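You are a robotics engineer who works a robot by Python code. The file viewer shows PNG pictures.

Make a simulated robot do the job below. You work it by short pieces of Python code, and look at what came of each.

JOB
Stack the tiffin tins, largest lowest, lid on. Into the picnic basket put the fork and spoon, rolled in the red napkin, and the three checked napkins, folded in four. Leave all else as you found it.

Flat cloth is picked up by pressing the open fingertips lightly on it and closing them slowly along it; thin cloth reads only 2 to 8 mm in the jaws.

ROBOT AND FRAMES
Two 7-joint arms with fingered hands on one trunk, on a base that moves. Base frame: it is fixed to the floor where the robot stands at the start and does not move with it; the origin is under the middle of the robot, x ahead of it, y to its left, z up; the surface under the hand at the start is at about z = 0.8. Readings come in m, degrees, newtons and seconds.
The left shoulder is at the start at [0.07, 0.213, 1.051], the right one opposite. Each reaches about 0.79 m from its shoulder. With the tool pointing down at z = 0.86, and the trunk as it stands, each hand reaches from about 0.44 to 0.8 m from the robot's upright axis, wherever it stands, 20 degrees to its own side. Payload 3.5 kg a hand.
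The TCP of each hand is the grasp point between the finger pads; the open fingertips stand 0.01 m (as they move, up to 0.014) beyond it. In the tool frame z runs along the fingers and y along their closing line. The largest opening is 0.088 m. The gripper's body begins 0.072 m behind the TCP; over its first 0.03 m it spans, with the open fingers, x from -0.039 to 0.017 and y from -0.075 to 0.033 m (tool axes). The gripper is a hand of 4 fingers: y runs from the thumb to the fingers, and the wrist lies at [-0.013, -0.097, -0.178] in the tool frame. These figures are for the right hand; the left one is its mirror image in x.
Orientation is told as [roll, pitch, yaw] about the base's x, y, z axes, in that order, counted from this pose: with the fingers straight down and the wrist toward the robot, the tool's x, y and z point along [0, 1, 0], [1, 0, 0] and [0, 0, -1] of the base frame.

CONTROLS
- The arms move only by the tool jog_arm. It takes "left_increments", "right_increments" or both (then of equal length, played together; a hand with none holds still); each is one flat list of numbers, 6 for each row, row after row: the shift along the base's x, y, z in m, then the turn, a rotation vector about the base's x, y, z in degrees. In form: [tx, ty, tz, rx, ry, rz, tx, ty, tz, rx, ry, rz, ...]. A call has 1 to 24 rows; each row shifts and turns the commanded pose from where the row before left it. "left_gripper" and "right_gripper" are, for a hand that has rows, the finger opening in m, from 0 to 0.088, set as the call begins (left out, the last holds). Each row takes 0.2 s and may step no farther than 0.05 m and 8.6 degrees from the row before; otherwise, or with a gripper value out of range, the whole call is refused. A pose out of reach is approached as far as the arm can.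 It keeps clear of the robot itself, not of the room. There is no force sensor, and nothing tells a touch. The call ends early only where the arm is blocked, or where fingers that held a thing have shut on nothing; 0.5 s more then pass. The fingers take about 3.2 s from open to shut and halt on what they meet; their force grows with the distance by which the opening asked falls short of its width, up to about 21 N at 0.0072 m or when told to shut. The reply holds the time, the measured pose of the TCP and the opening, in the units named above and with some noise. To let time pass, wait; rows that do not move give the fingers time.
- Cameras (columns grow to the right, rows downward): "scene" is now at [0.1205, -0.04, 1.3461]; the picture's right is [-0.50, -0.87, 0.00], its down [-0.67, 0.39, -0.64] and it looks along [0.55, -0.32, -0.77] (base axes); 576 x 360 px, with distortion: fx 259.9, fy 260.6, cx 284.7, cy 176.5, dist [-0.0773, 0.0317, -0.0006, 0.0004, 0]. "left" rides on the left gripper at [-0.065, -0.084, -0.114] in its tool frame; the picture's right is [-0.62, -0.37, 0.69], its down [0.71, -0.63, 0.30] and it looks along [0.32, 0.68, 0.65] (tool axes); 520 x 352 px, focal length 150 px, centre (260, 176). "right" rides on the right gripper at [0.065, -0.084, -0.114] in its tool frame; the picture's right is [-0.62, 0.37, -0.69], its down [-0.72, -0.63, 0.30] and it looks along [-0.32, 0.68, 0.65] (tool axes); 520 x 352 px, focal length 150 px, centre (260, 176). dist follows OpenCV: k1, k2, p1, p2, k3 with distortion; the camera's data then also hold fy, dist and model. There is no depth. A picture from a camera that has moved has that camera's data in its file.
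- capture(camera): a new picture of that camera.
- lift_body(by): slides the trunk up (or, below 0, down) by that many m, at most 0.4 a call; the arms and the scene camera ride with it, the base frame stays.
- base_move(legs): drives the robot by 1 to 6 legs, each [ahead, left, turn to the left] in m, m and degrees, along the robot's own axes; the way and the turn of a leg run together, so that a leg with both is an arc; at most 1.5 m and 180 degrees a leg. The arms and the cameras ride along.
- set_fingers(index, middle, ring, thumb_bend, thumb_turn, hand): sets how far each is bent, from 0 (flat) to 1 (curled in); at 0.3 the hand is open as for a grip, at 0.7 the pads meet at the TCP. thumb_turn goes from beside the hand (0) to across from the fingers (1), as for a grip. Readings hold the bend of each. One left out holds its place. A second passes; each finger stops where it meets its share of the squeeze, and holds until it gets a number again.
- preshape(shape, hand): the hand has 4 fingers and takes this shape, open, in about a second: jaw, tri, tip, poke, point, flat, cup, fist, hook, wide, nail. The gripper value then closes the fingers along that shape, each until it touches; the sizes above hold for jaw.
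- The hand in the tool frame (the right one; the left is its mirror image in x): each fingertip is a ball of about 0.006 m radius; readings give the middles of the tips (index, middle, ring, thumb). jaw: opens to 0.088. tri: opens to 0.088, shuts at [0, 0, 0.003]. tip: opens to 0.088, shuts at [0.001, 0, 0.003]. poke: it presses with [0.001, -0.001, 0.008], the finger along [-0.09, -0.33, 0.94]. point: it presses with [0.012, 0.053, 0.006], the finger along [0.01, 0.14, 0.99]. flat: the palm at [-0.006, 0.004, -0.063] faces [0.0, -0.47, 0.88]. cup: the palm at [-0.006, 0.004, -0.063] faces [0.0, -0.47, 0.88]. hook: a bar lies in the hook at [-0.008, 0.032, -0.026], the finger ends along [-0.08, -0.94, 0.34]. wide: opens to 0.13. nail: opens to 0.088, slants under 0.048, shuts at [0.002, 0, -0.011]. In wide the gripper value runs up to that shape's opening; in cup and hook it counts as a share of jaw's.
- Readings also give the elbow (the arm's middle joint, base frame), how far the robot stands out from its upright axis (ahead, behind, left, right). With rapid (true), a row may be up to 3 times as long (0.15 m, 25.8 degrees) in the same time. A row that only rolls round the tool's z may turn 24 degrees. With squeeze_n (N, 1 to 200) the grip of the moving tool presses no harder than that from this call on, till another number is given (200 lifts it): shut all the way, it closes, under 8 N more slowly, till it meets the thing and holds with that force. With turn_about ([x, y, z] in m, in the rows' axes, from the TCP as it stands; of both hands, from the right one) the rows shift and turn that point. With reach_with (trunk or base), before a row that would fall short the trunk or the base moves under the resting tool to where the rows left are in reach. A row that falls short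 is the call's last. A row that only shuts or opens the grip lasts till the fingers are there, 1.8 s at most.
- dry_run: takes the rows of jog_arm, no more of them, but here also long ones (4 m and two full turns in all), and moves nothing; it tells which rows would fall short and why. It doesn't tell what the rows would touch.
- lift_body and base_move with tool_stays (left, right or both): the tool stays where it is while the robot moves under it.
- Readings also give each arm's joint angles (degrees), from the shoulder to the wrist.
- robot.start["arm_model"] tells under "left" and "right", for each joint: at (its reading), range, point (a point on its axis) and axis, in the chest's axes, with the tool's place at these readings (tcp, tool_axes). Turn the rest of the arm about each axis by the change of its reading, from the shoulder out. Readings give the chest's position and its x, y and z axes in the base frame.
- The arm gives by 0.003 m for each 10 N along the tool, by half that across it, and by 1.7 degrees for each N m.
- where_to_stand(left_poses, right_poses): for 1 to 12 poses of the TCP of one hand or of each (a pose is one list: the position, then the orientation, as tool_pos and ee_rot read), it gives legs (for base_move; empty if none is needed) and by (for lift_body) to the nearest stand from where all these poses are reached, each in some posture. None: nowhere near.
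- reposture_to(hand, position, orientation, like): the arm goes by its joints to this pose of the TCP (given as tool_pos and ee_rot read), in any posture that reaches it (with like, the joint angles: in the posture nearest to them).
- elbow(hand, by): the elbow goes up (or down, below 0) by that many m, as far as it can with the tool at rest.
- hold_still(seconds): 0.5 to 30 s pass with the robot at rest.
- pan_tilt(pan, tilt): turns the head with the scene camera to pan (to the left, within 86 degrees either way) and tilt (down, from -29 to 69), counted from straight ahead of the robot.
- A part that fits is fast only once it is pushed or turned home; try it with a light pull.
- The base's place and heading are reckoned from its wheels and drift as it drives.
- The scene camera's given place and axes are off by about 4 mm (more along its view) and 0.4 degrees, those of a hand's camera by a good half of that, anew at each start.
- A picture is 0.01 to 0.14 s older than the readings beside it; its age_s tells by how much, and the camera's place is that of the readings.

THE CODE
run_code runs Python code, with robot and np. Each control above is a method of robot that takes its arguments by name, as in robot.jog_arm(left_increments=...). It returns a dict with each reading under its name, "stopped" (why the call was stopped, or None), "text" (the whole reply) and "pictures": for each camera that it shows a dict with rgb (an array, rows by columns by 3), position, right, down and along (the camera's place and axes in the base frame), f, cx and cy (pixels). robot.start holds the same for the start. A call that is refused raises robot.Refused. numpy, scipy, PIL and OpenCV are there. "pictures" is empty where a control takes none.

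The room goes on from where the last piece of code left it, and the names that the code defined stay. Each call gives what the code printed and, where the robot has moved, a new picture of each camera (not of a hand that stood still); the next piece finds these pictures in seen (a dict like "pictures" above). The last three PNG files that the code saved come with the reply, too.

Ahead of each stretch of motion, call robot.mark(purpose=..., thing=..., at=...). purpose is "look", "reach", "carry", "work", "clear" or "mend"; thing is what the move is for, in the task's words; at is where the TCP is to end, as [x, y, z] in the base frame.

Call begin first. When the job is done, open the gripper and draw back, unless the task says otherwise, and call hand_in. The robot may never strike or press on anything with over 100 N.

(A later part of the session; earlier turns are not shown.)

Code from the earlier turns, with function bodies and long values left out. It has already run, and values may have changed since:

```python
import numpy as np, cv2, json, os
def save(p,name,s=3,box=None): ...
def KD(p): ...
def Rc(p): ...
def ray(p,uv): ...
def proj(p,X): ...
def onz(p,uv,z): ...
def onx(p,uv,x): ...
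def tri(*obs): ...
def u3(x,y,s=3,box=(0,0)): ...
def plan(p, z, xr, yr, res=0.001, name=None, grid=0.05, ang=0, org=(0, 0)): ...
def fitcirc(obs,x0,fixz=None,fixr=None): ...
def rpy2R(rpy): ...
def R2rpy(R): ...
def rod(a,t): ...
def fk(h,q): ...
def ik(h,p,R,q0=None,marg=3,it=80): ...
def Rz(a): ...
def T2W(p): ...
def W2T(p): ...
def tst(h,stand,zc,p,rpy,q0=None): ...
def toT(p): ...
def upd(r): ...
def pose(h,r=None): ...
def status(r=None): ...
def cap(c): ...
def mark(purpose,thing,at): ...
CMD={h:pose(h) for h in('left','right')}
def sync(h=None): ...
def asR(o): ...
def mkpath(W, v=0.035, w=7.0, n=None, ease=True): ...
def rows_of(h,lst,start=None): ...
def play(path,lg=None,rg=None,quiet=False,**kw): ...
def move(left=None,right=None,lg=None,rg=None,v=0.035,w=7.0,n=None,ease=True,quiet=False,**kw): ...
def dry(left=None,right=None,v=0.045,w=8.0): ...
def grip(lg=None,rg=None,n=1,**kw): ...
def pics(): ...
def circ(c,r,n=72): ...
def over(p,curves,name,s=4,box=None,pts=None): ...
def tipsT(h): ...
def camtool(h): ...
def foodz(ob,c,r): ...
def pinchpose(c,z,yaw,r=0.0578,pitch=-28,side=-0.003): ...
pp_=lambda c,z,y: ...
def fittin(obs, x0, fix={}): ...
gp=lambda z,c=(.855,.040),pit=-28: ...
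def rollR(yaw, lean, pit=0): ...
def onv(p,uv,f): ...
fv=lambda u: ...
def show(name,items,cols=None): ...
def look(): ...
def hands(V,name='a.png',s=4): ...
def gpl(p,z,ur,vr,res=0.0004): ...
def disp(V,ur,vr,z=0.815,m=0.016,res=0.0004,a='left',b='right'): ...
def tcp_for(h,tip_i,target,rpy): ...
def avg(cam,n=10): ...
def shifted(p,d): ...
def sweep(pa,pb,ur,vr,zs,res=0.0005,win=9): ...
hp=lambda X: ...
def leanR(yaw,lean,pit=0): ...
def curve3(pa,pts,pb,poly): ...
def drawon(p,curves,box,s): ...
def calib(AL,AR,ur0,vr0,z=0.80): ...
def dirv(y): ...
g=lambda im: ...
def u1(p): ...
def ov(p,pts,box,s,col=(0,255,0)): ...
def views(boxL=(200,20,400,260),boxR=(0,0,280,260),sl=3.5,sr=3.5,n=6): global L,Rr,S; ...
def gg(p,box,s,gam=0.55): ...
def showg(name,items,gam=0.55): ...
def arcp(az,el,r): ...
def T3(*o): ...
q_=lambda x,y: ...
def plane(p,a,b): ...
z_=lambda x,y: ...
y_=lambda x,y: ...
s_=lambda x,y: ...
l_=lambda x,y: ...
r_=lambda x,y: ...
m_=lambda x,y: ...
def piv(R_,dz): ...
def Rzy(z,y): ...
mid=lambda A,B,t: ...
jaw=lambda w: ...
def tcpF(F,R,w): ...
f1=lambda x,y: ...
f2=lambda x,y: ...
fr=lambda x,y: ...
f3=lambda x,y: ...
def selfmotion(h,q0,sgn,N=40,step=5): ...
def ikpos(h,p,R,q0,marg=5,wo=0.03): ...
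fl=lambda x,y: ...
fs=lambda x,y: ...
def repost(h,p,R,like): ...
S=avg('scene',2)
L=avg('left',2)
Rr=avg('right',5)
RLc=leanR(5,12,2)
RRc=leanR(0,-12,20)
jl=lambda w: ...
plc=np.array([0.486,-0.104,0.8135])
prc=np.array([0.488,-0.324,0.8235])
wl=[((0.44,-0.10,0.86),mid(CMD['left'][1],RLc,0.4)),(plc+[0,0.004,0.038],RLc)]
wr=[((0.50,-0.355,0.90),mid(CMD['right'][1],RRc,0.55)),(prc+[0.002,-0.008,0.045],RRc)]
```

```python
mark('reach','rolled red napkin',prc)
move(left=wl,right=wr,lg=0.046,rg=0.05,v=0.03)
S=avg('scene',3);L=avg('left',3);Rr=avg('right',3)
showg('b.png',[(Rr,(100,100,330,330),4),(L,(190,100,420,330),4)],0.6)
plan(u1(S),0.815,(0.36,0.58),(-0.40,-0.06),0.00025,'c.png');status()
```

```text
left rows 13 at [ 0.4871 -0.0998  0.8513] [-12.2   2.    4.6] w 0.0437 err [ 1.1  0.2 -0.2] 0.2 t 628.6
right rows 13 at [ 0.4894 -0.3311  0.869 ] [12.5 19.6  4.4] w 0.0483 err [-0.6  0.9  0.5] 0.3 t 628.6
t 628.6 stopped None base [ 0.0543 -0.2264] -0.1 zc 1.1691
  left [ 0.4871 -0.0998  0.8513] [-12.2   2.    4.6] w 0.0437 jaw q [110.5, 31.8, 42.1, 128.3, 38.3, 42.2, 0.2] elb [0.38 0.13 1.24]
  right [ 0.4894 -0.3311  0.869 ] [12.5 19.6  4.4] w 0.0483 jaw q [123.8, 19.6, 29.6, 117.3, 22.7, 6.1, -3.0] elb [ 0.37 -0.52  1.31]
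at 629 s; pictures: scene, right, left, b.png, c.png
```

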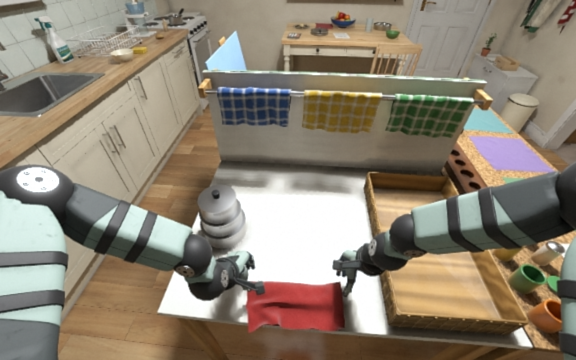

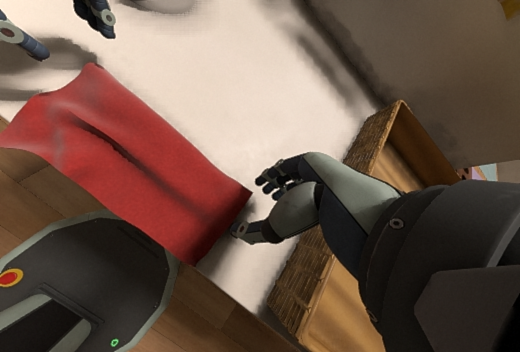

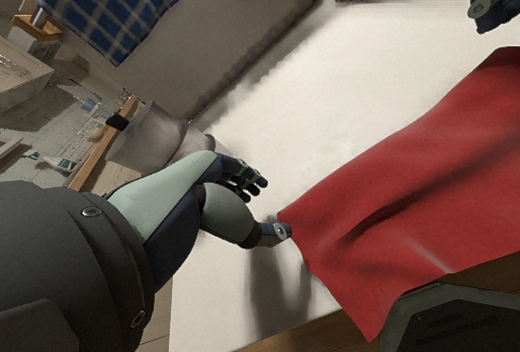

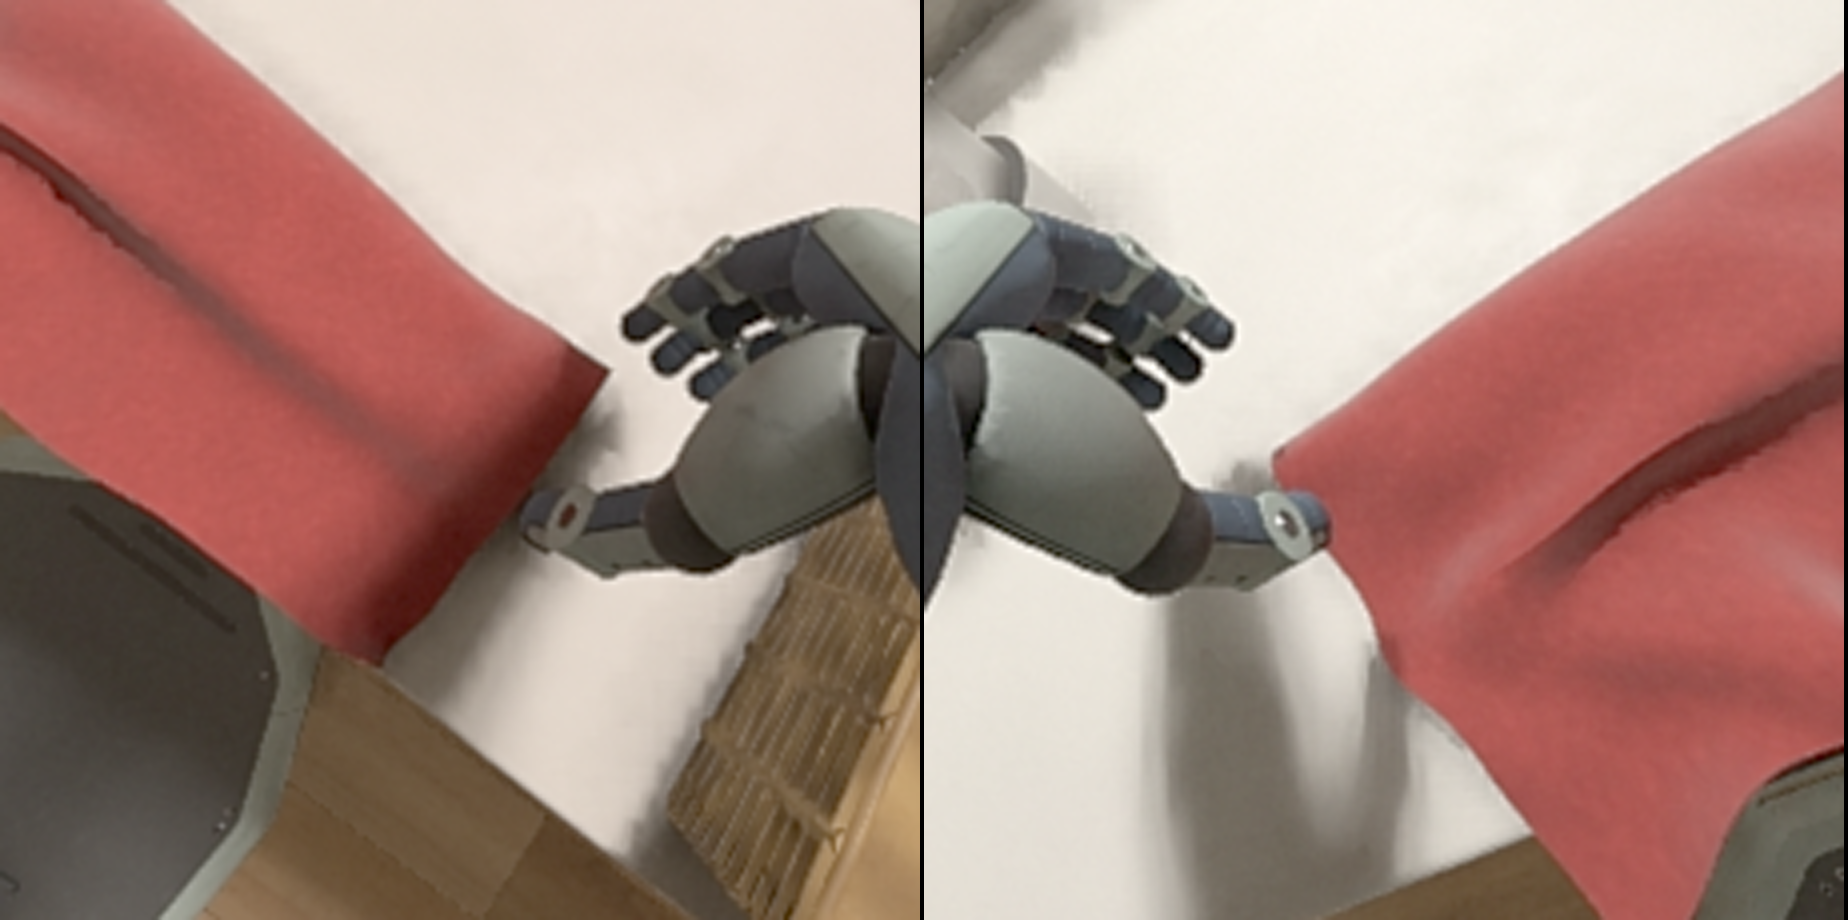

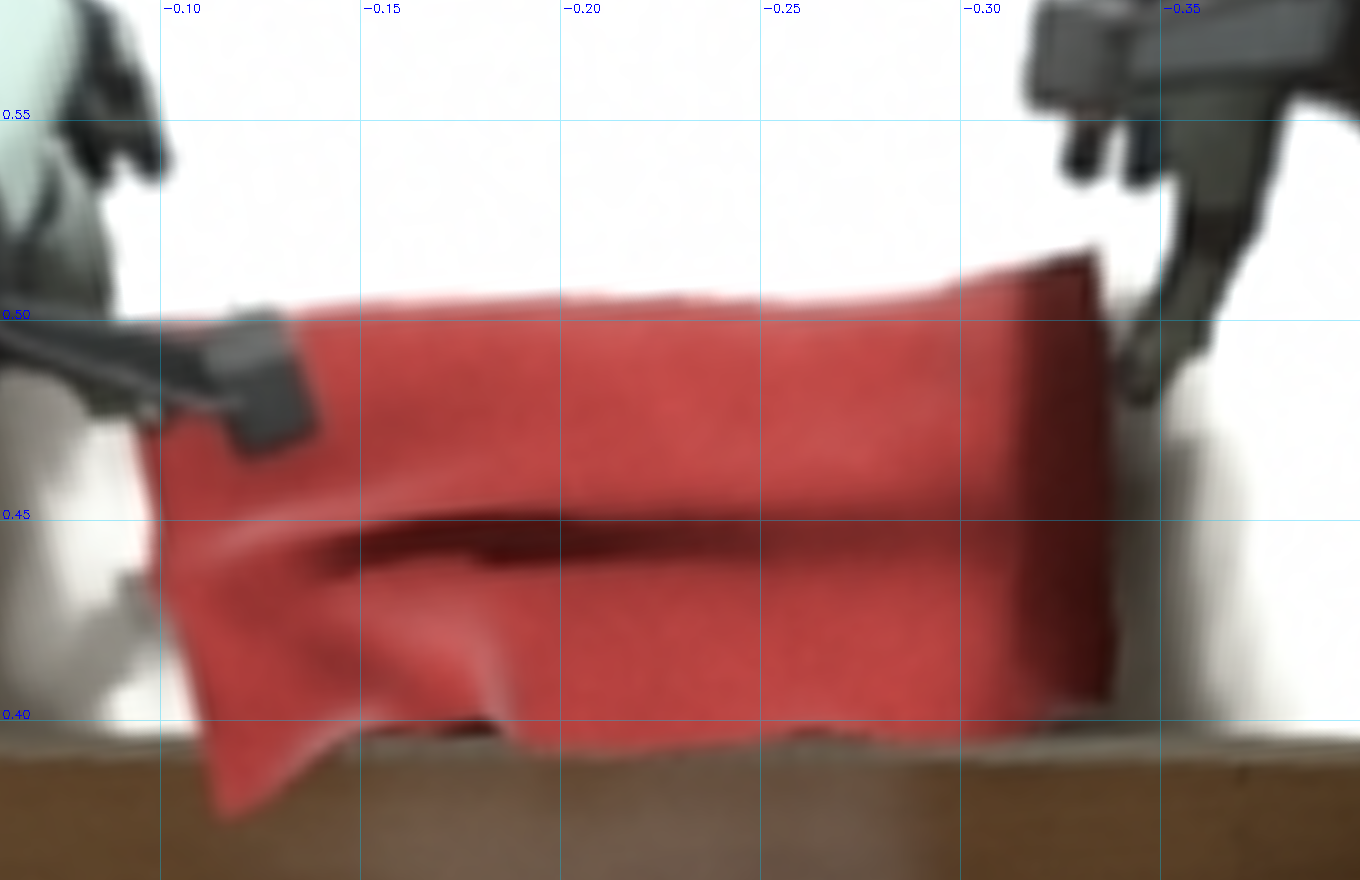

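```python
fl=lambda x,y:(190+(x-924)/4-.5,100+y/4-.5);fr=lambda x,y:(100+x/4-.5,100+y/4-.5)
for q in [(1275,452),(1340,565),(1375,635),(1400,680),(1450,725)]: print('L',q,[onz(L,fl(*q),z).round(3) for z in (0.806,0.815)])
for q in [(611,371),(540,475),(470,555),(415,628)]: print('R',q,[onz(Rr,fr(*q),z).round(3) for z in (0.81,0.825,0.837)])
Ls=shifted(L,np.array([0.003,-0.002,0]))
showg('b.png',[(Rr,(20,30,150,140),9)],0.6)
print(T3((Ls,fl(1275,452)),(Rr,(91,62))))
print('far edge');curve3(Ls,[fl(*q) for q in [(1350,410),(1450,330),(1600,228),(1750,130)]],Rr,[(91,62),(103,69),(130,96),(160,119),(210,163),(252,193)])
```

```text
L (1275, 452) [array([ 0.495, -0.092,  0.806]), array([ 0.491, -0.095,  0.815])]
L (1340, 565) [array([ 0.456, -0.095,  0.806]), array([ 0.454, -0.098,  0.815])]
L (1375, 635) [array([ 0.437, -0.095,  0.806]), array([ 0.436, -0.098,  0.815])]
L (1400, 680) [array([ 0.426, -0.096,  0.806]), array([ 0.426, -0.099,  0.815])]
L (1450, 725) [array([ 0.415, -0.102,  0.806]), array([ 0.414, -0.104,  0.815])]
R (611, 371) [array([ 0.518, -0.335,  0.81 ]), array([ 0.513, -0.332,  0.825]), array([ 0.509, -0.33 ,  0.837])]
R (540, 475) [array([ 0.474, -0.339,  0.81 ]), array([ 0.472, -0.336,  0.825]), array([ 0.471, -0.333,  0.837])]
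R (470, 555) [array([ 0.442, -0.338,  0.81 ]), array([ 0.443, -0.335,  0.825]), array([ 0.443, -0.332,  0.837])]
R (415, 628) [array([ 0.418, -0.339,  0.81 ]), array([ 0.42 , -0.336,  0.825]), array([ 0.422, -0.333,  0.837])]
(array([ 0.4956, -0.0961,  0.8174]), [0.0022, 0.0022])
far edge
(296.0, 202.0) (array([ 0.508 , -0.1176,  0.7815]), [0.0002, 0.0002])
(321.0, 182.0) (array([ 0.5128, -0.1612,  0.7805]), [0.0001, 0.0001])
(358.5, 156.5) (array([ 0.5134, -0.2162,  0.783 ]), [0.0003, 0.0003])
(396.0, 132.0) (array([ 0.5235, -0.2769,  0.762 ]), [0.0002, 0.0002])
at 629 s; pictures: b.png
```

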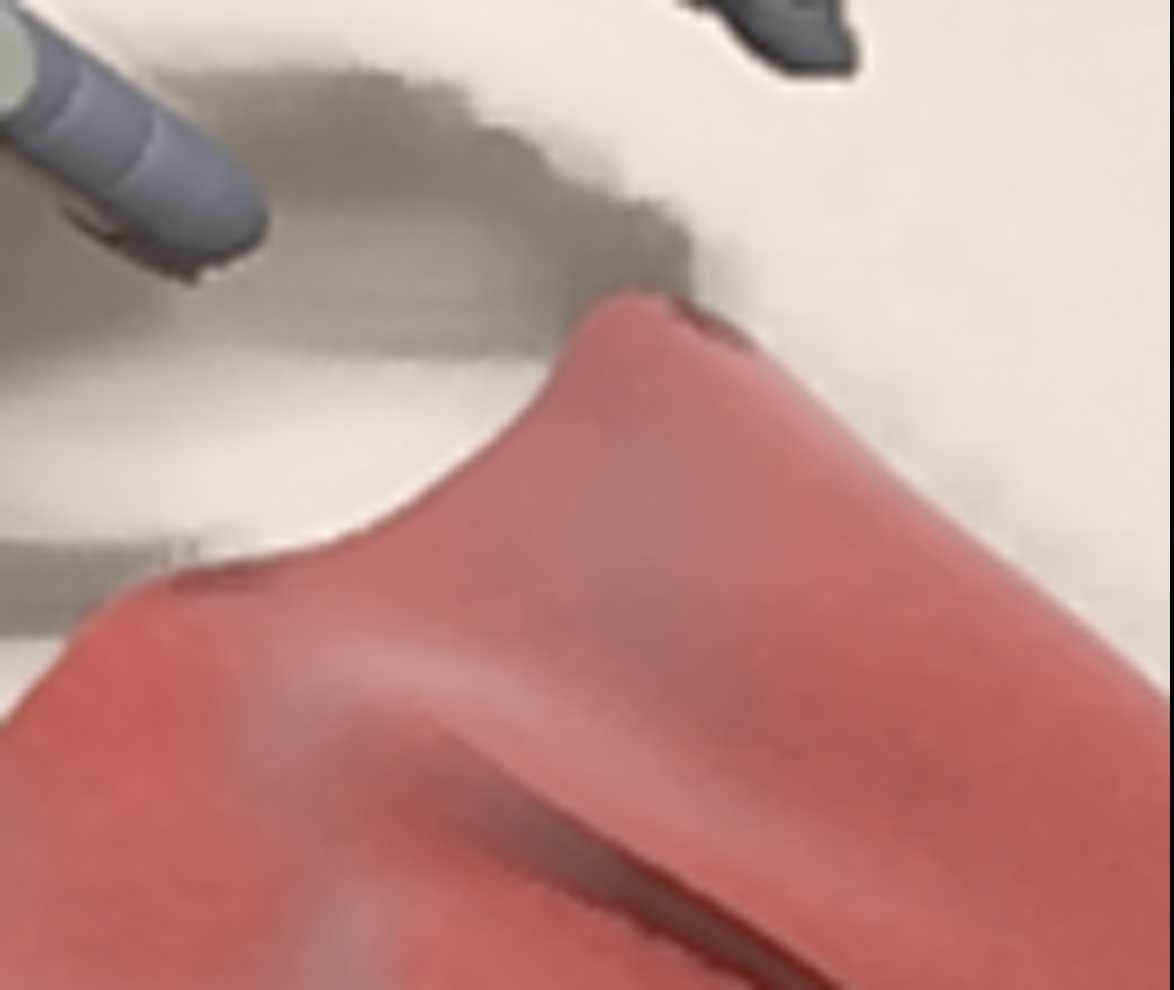

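```python
plc=np.array([0.4815,-0.1068,0.8145]);prc=np.array([0.4895,-0.3222,0.8235])
RLc=leanR(3,10,3)
move(left=[(plc+[0.003,0,0.015],RLc),(plc,RLc)],right=[(prc+[0.004,0,0.02],RRc),(prc,RRc)],v=0.010)
print(tipsT('left'));print(tipsT('right'))
L=avg('left',3);Rr=avg('right',3)
showg('b.png',[(Rr,(170,130,310,280),6),(L,(210,130,350,280),6)],0.6)
showg('a.png',[(Rr,(0,0,200,160),4),(L,(330,0,520,160),4)],0.6)
```

```text
left rows 6 at [ 0.4819 -0.1065  0.8149] [-10.    2.8   2.5] w 0.0437 err [0.4 0.3 0.4] 0.2 t 630.2
right rows 6 at [ 0.4891 -0.3214  0.8239] [12.5 19.7  4.4] w 0.0483 err [-0.4  0.8  0.4] 0.3 t 630.2
[[ 0.5098 -0.1103  0.8115]
 [ 0.5106 -0.0968  0.8094]
 [ 0.5097 -0.0822  0.8093]
 [ 0.4531 -0.1085  0.8148]]
[[ 0.5159 -0.3131  0.8114]
 [ 0.517  -0.3276  0.8082]
 [ 0.5177 -0.342   0.8088]
 [ 0.4585 -0.3231  0.8326]]
at 630 s; pictures: scene, right, left, b.png, a.png
```

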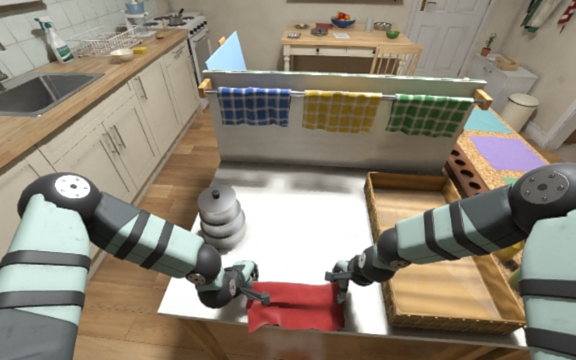

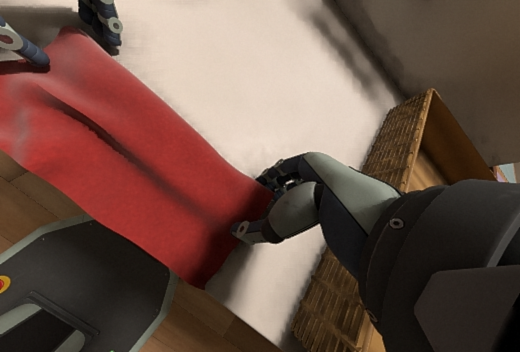

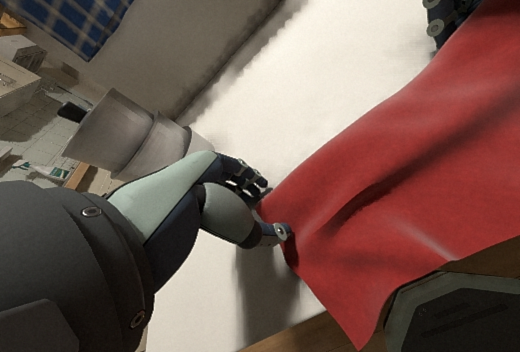

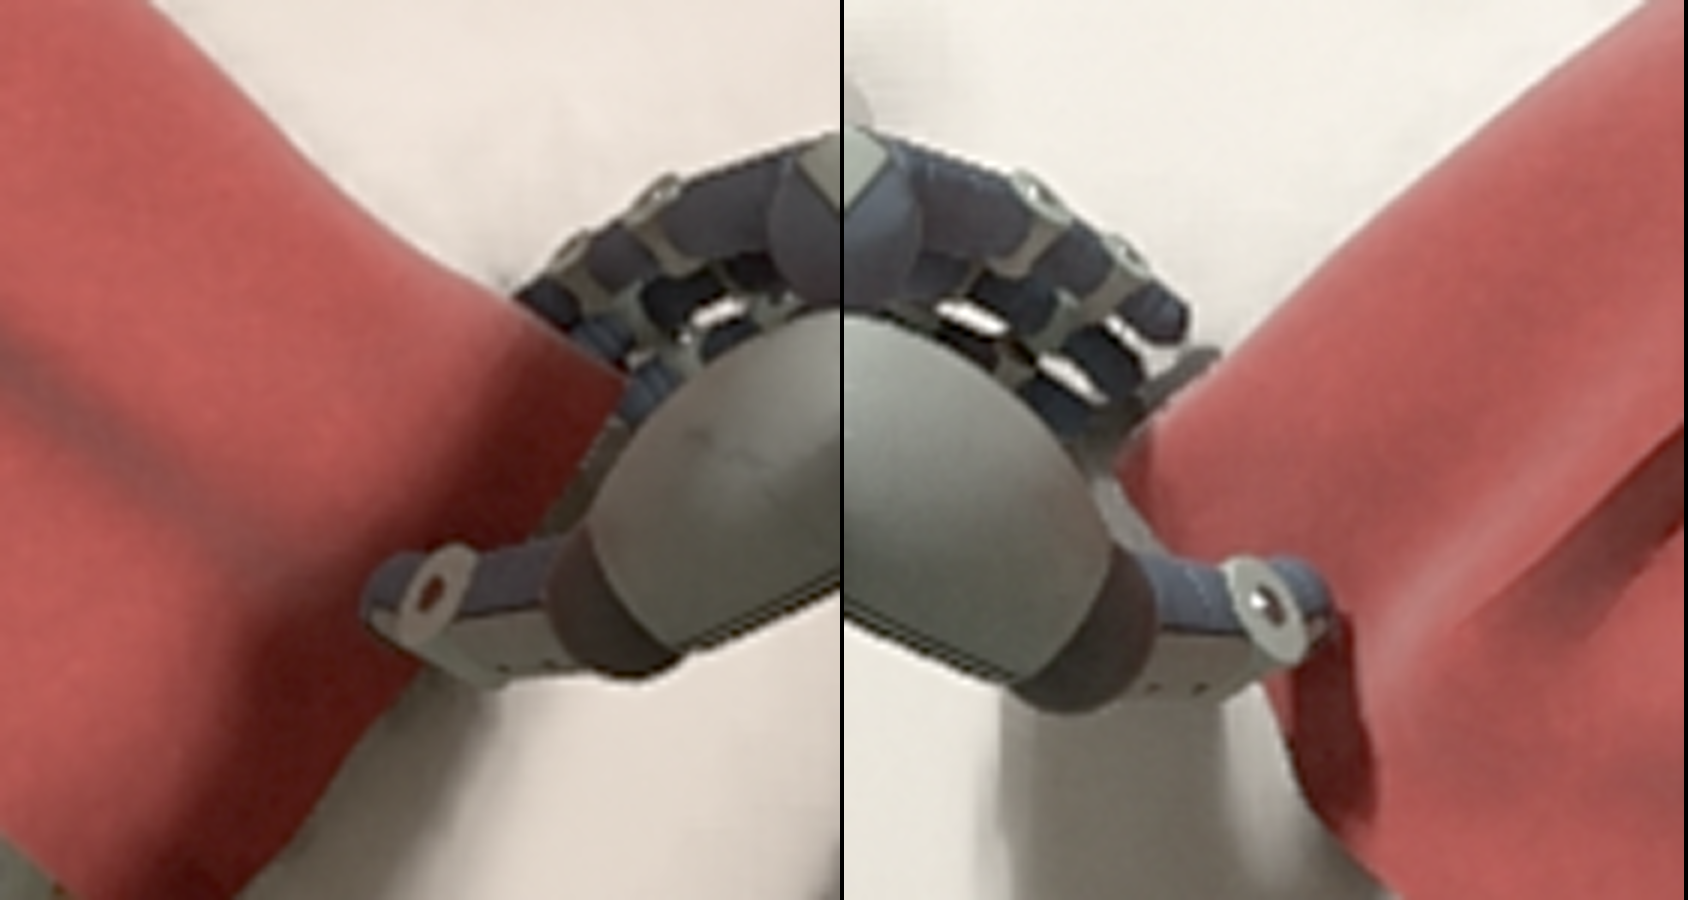

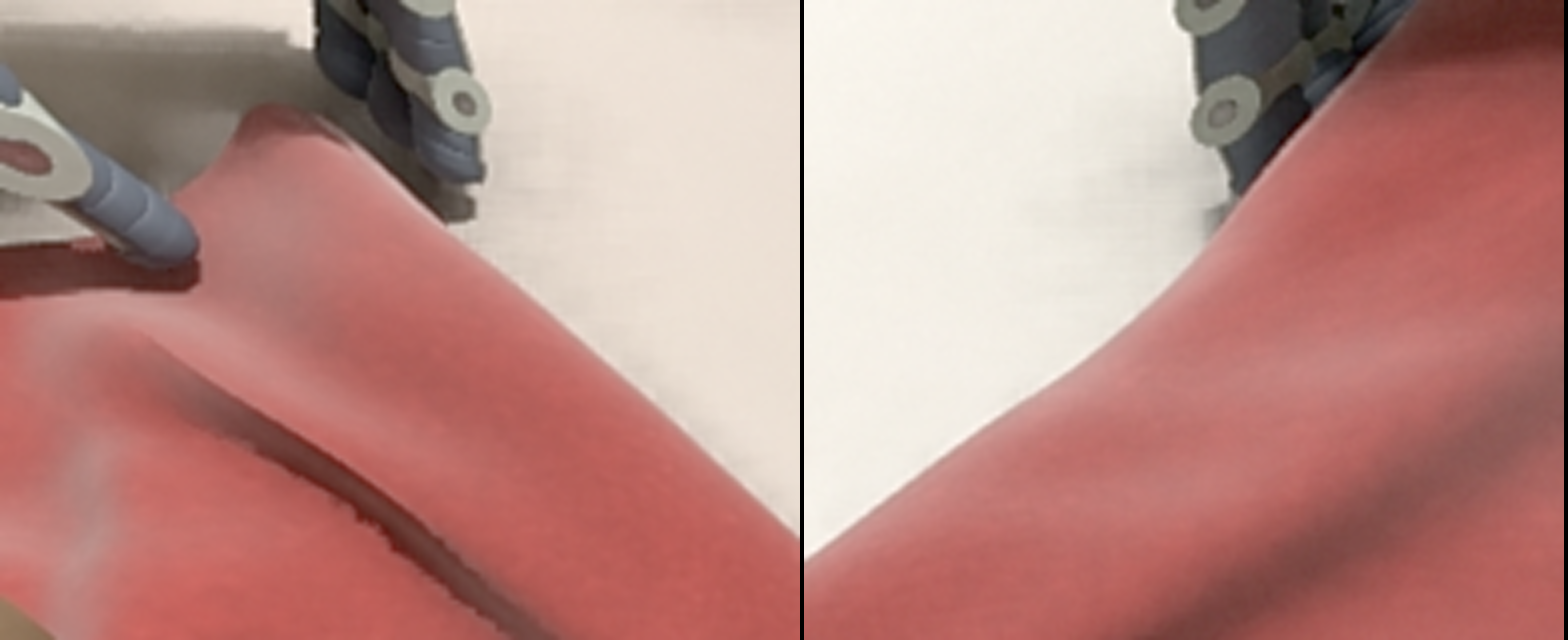

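```python
mark('work','rolled red napkin',prc)
move(left=[(plc+[-0.002,0,-0.002],RLc),(plc+[-0.0095,-0.0005,-0.0022],RLc)],right=[(prc+[-0.001,0,-0.0005],RRc),(prc+[-0.004,0,-0.002],RRc)],lg=0.016,rg=0.018,n=6,ease=False,squeeze_n=8)
print(tipsT('left'));print(tipsT('right'))
L=avg('left',3);Rr=avg('right',3)
showg('b.png',[(Rr,(170,130,310,280),6),(L,(210,130,350,280),6)],0.6)
showg('a.png',[(Rr,(0,0,200,160),4),(L,(330,0,520,160),4)],0.6)
```

```text
left rows 6 at [ 0.4727 -0.1062  0.8129] [-10.    2.8   2.5] w 0.0119 err [0.7 1.1 0.6] 0.2 t 632.4
right rows 6 at [ 0.4856 -0.3215  0.8216] [12.5 19.7  4.4] w 0.0136 err [0.1 0.7 0.1] 0.3 t 632.4
[[ 0.4838 -0.1116  0.8102]
 [ 0.4843 -0.097   0.8083]
 [ 0.4789 -0.0833  0.8077]
 [ 0.4622 -0.1069  0.8113]]
[[ 0.4956 -0.315   0.8168]
 [ 0.4955 -0.3292  0.8124]
 [ 0.4925 -0.3447  0.8152]
 [ 0.4738 -0.3226  0.8236]]
at 632 s; pictures: scene, right, left, b.png, a.png
```

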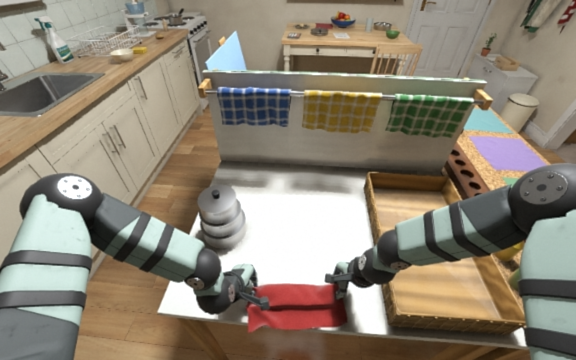

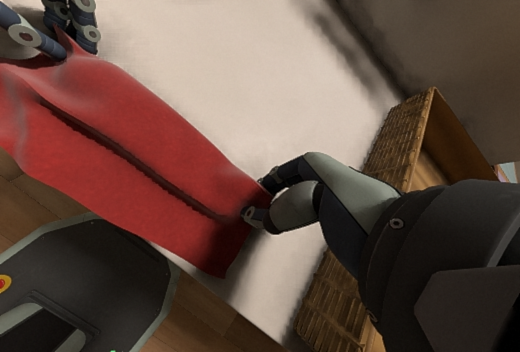

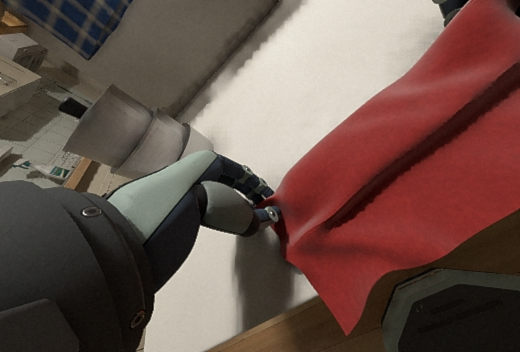

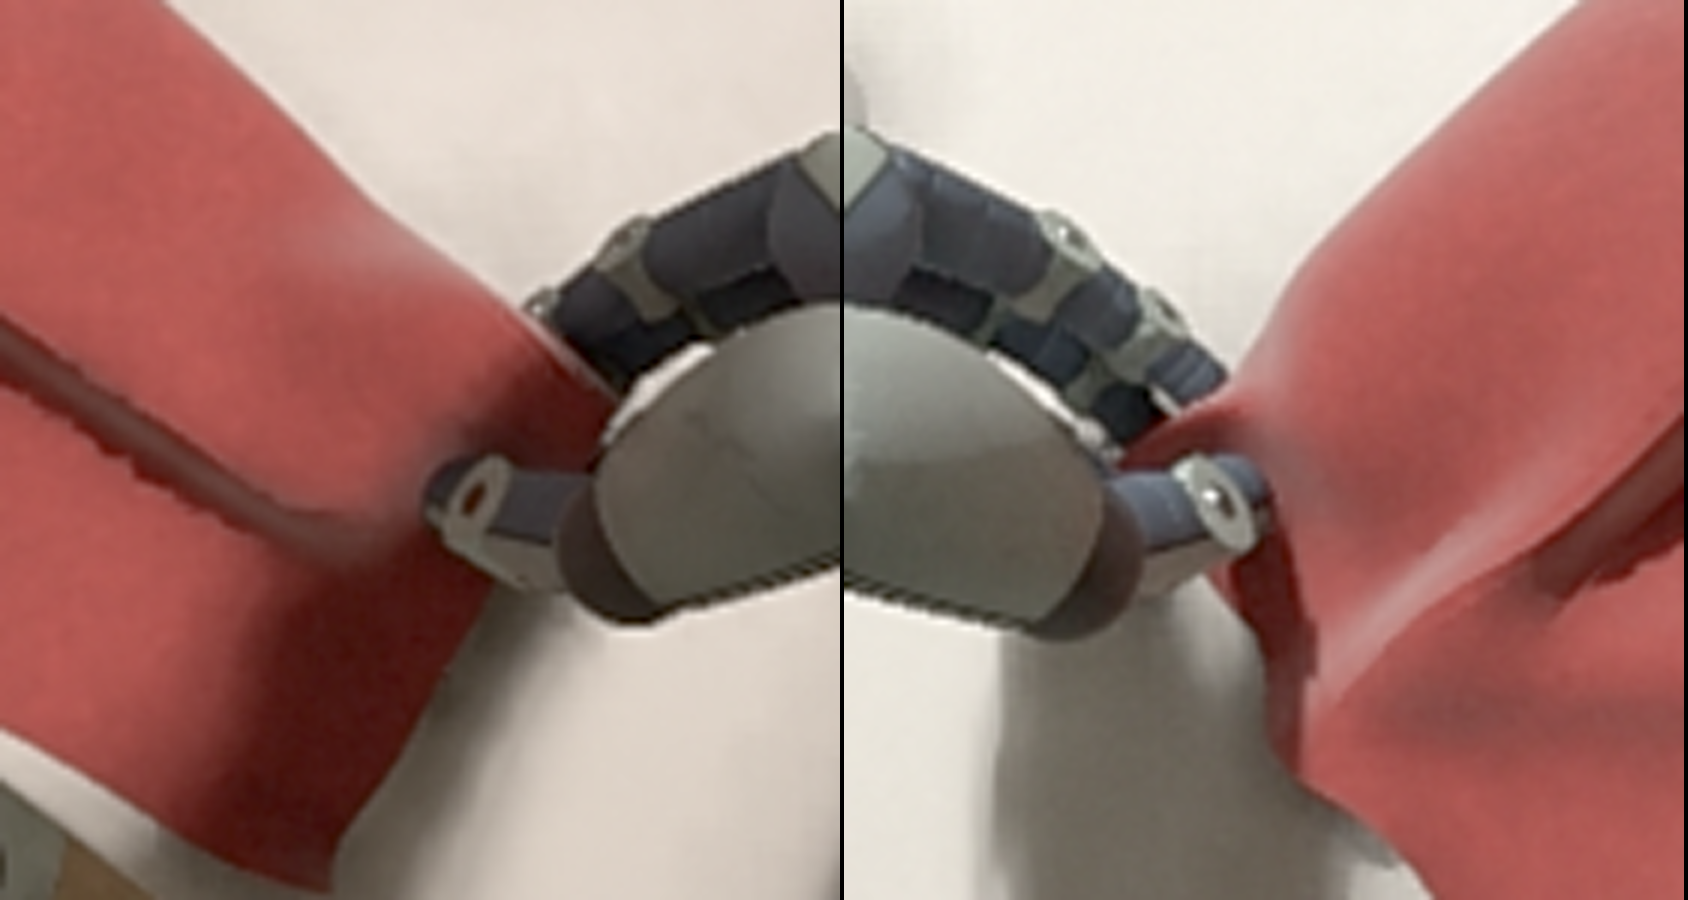

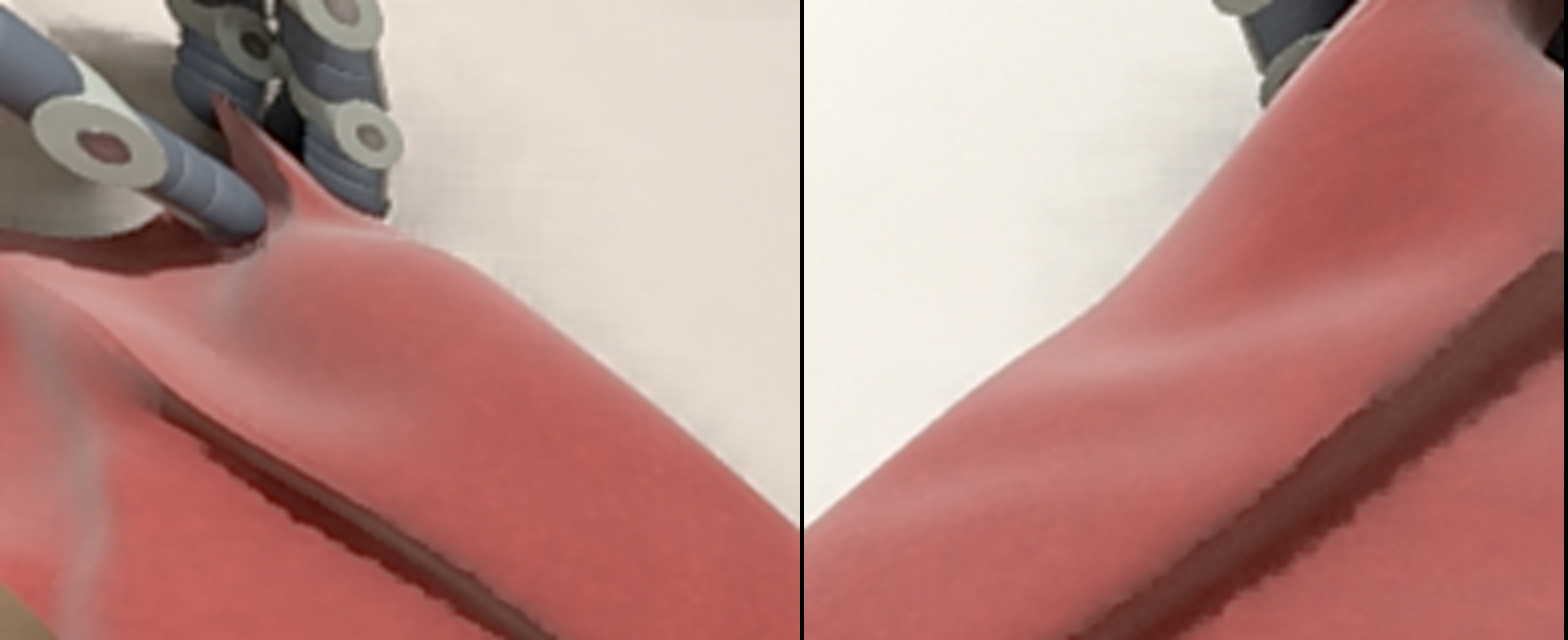

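```python
grip(lg=0.0,rg=0.0,squeeze_n=8)
grip(lg=0.0,rg=0.0)
print(tipsT('left'));print(tipsT('right'))
L1=avg('left',2);R1=avg('right',2)
mark('carry','rolled red napkin',(0.80,-0.70,0.83))
pl,Rl=CMD['left'];pr,Rq=CMD['right']
move(left=[(pl+[0.006,-0.001,0.024],leanR(3,14,10))],right=[(pr+[0.002,0.001,0.018],None)],v=0.007)
S=avg('scene',3);L=avg('left',3);Rr=avg('right',3)
showg('a.png',[(R1,(0,0,330,330),3),(L1,(190,0,520,330),3)],0.6)
showg('b.png',[(Rr,(0,0,330,330),3),(L,(190,0,520,330),3)],0.6)
```

```text
left rows 1 at [ 0.4728 -0.1063  0.8129] [-10.    2.8   2.5] w 0.0073 err [0.8 1.  0.6] 0.2 t 633.5
right rows 1 at [ 0.4856 -0.3216  0.8217] [12.5 19.7  4.4] w 0.0115 err [0.1 0.6 0.2] 0.3 t 633.5
left rows 1 at [ 0.4728 -0.1062  0.8129] [-10.    2.8   2.5] w 0.0073 err [0.8 1.1 0.6] 0.2 t 633.9
right rows 1 at [ 0.4856 -0.3216  0.8216] [12.5 19.7  4.4] w 0.0112 err [0.1 0.6 0.1] 0.3 t 633.9
[[ 0.4804 -0.1114  0.8108]
 [ 0.4799 -0.0968  0.8087]
 [ 0.4755 -0.0836  0.8082]
 [ 0.4681 -0.1071  0.8128]]
[[ 0.4927 -0.3158  0.8179]
 [ 0.4937 -0.3293  0.8155]
 [ 0.4905 -0.3448  0.8144]
 [ 0.4803 -0.3198  0.8232]]
left rows 5 at [ 0.4781 -0.107   0.8359] [-14.2   9.5   0.4] w 0.0077 err [ 0.1  1.3 -0.4] 0.3 t 635.2
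right rows 5 at [ 0.4874 -0.3207  0.8397] [12.5 19.7  4.4] w 0.0112 err [-0.1  0.5  0.2] 0.3 t 635.2
at 635 s; pictures: scene, right, left, a.png, b.png
```

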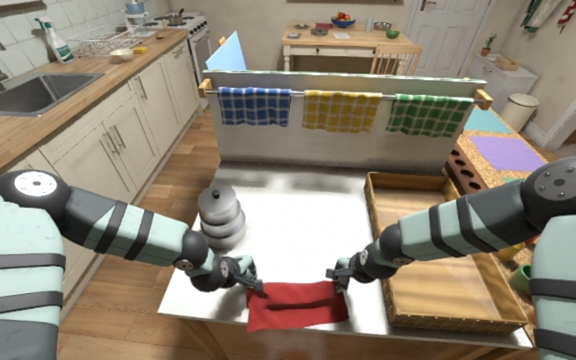

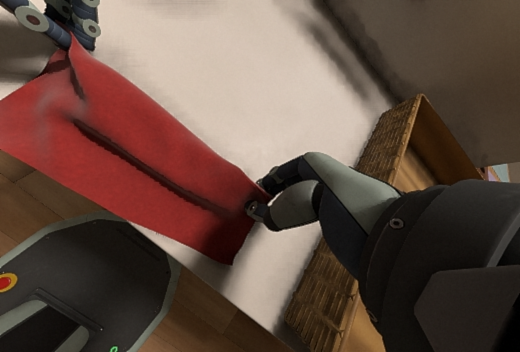

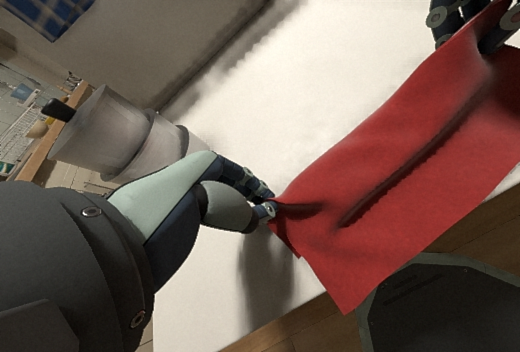

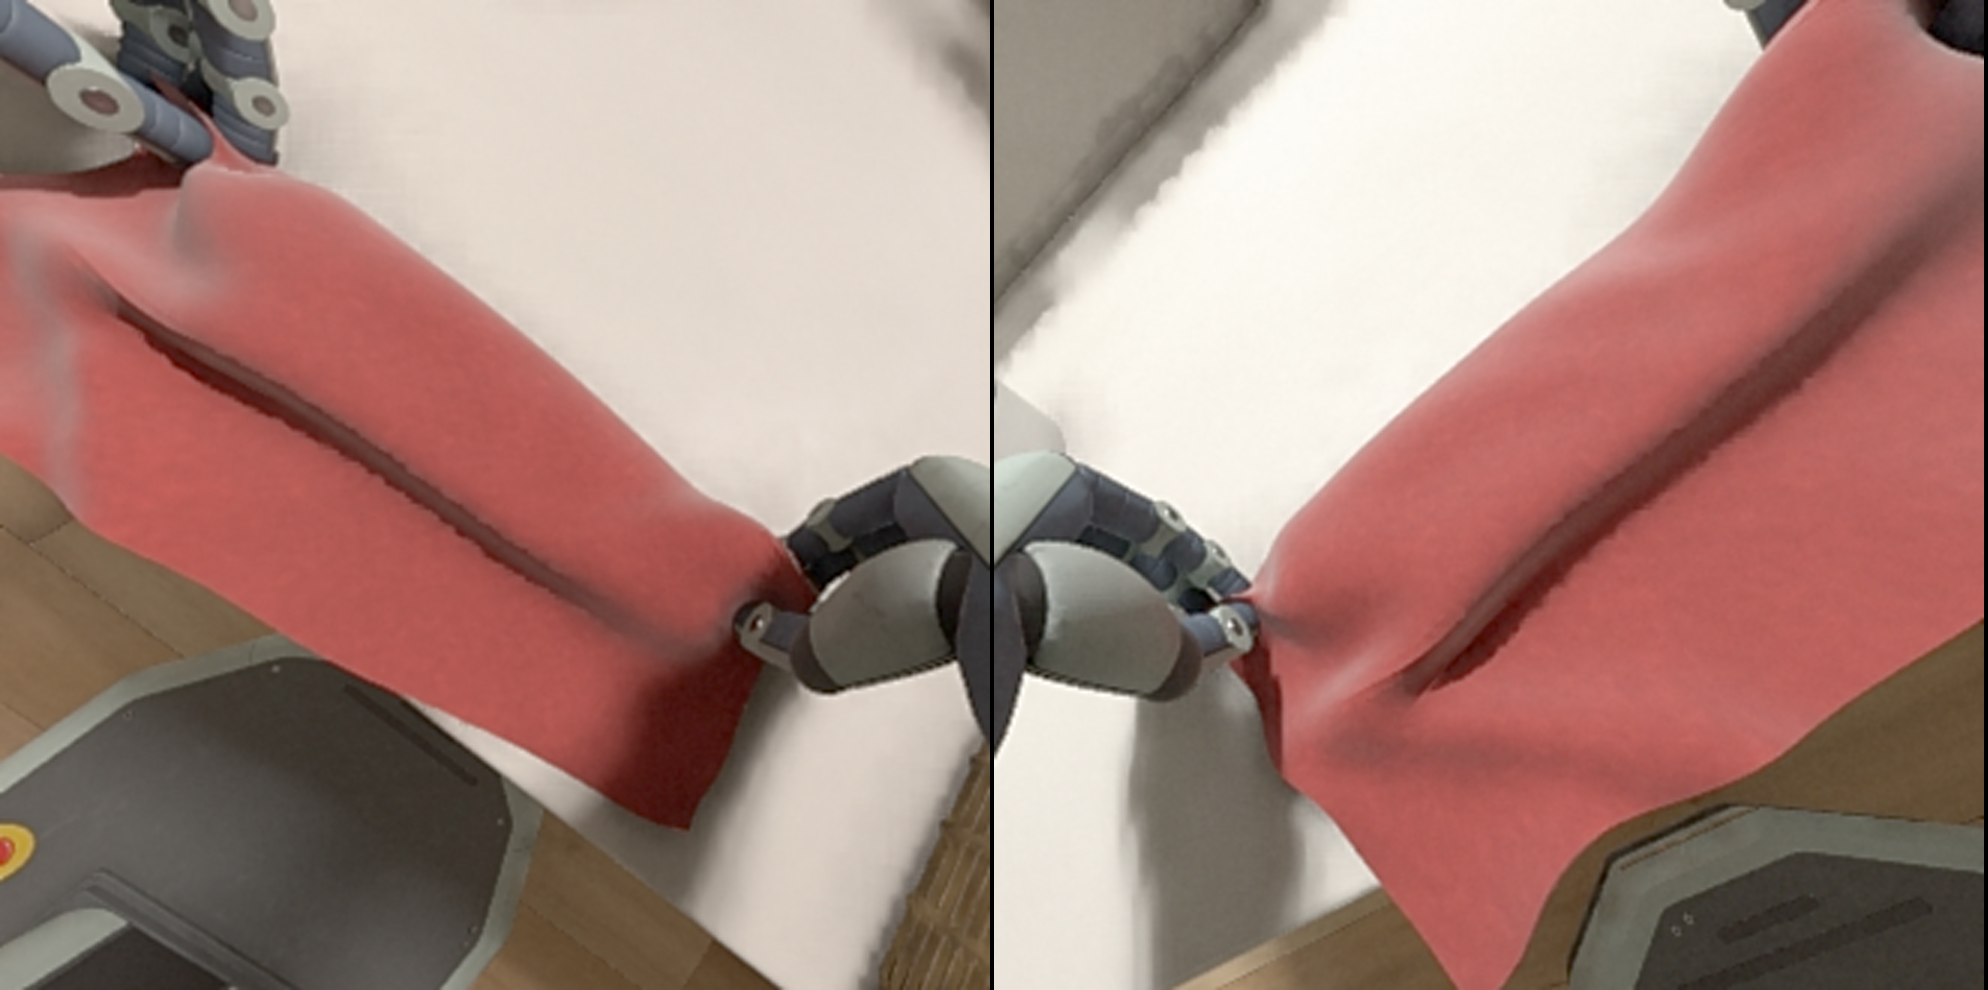

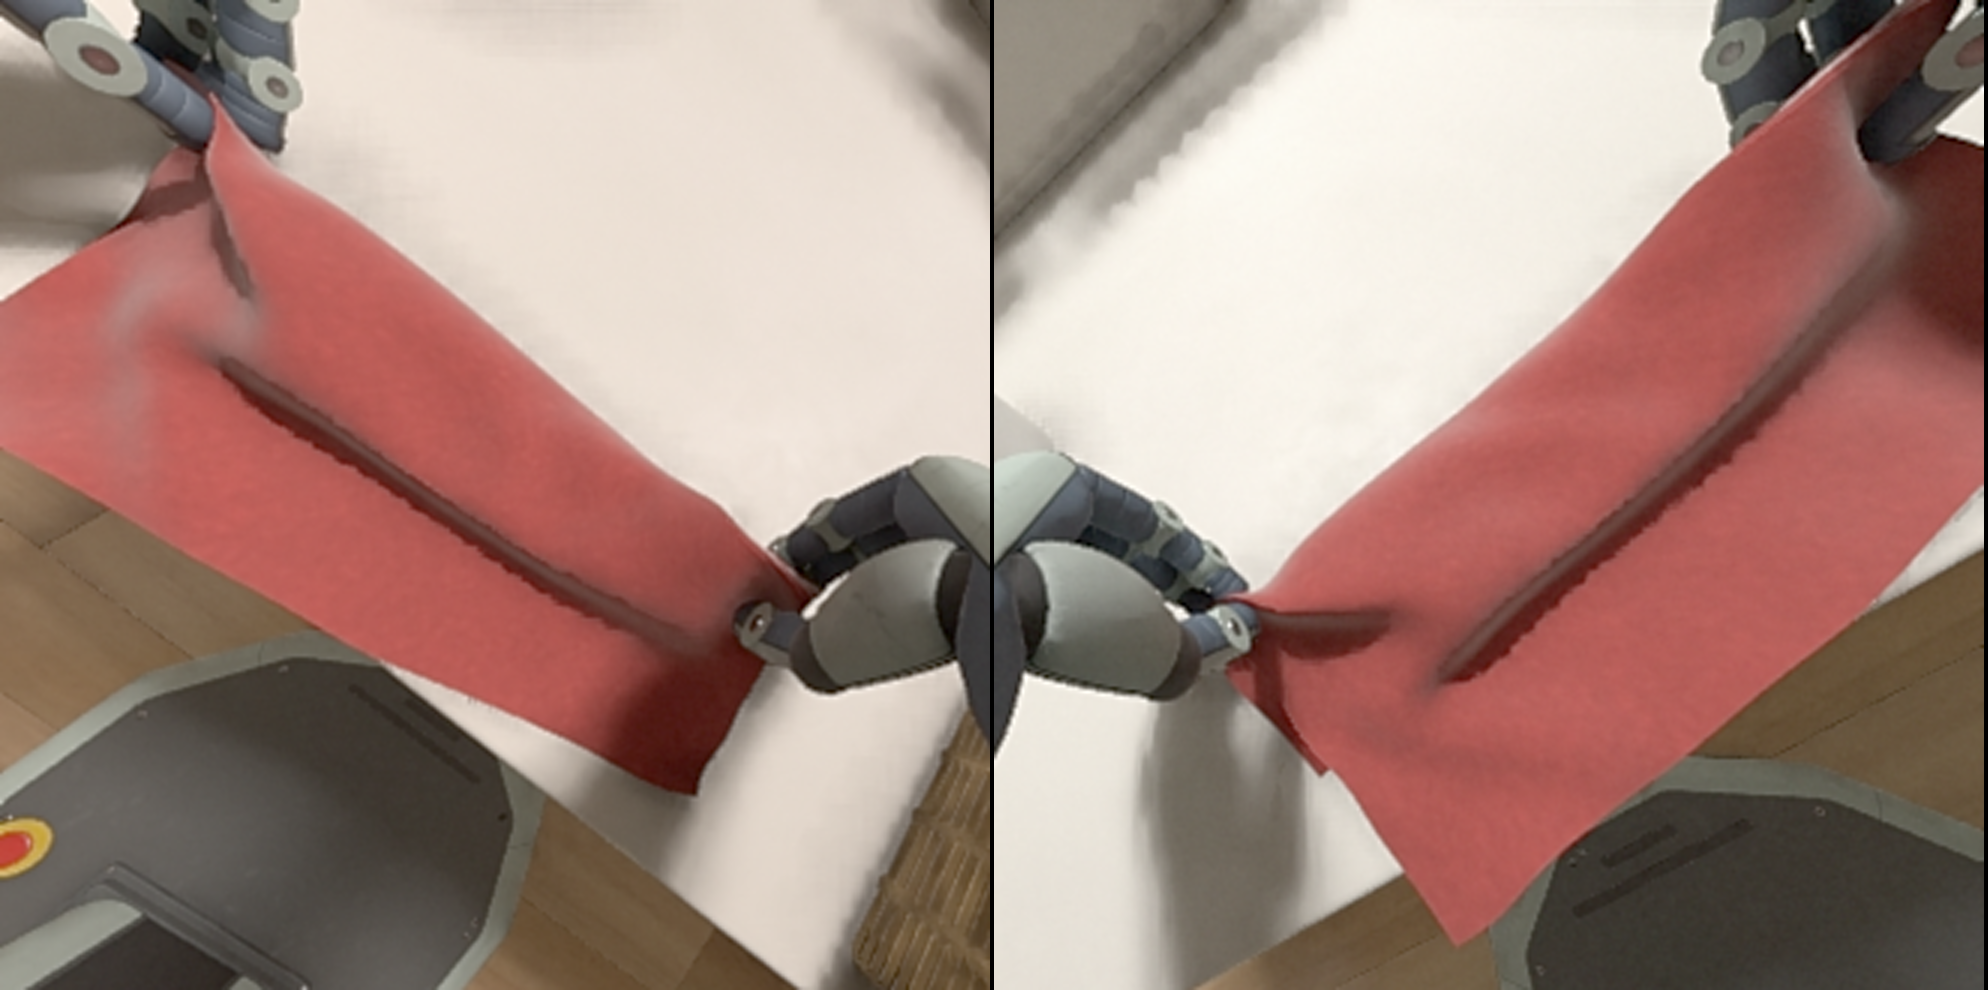

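```python
pl,Rl=CMD['left'];pr,Rq=CMD['right']
move(left=[((0.505,-0.108,0.862),leanR(3,16,12))],right=[((0.510,-0.3205,0.864),leanR(0,-14,16))],v=0.008)
S=avg('scene',3);L=avg('left',3);Rr=avg('right',3)
showg('b.png',[(Rr,(0,0,330,330),3),(L,(190,0,520,330),3)],0.6)
showg('a.png',[(S,(220,230,380,350),9)],0.7)
```

```text
left rows 6 at [ 0.506  -0.1076  0.8615] [-16.1  11.3  -0.3] w 0.0077 err [ 1.   0.4 -0.5] 0.3 t 638.4
right rows 6 at [ 0.5098 -0.3203  0.8643] [14.3 15.6  4.2] w 0.0112 err [-0.2  0.2  0.3] 0.4 t 638.4
at 638 s; pictures: scene, right, left, b.png, a.png
```

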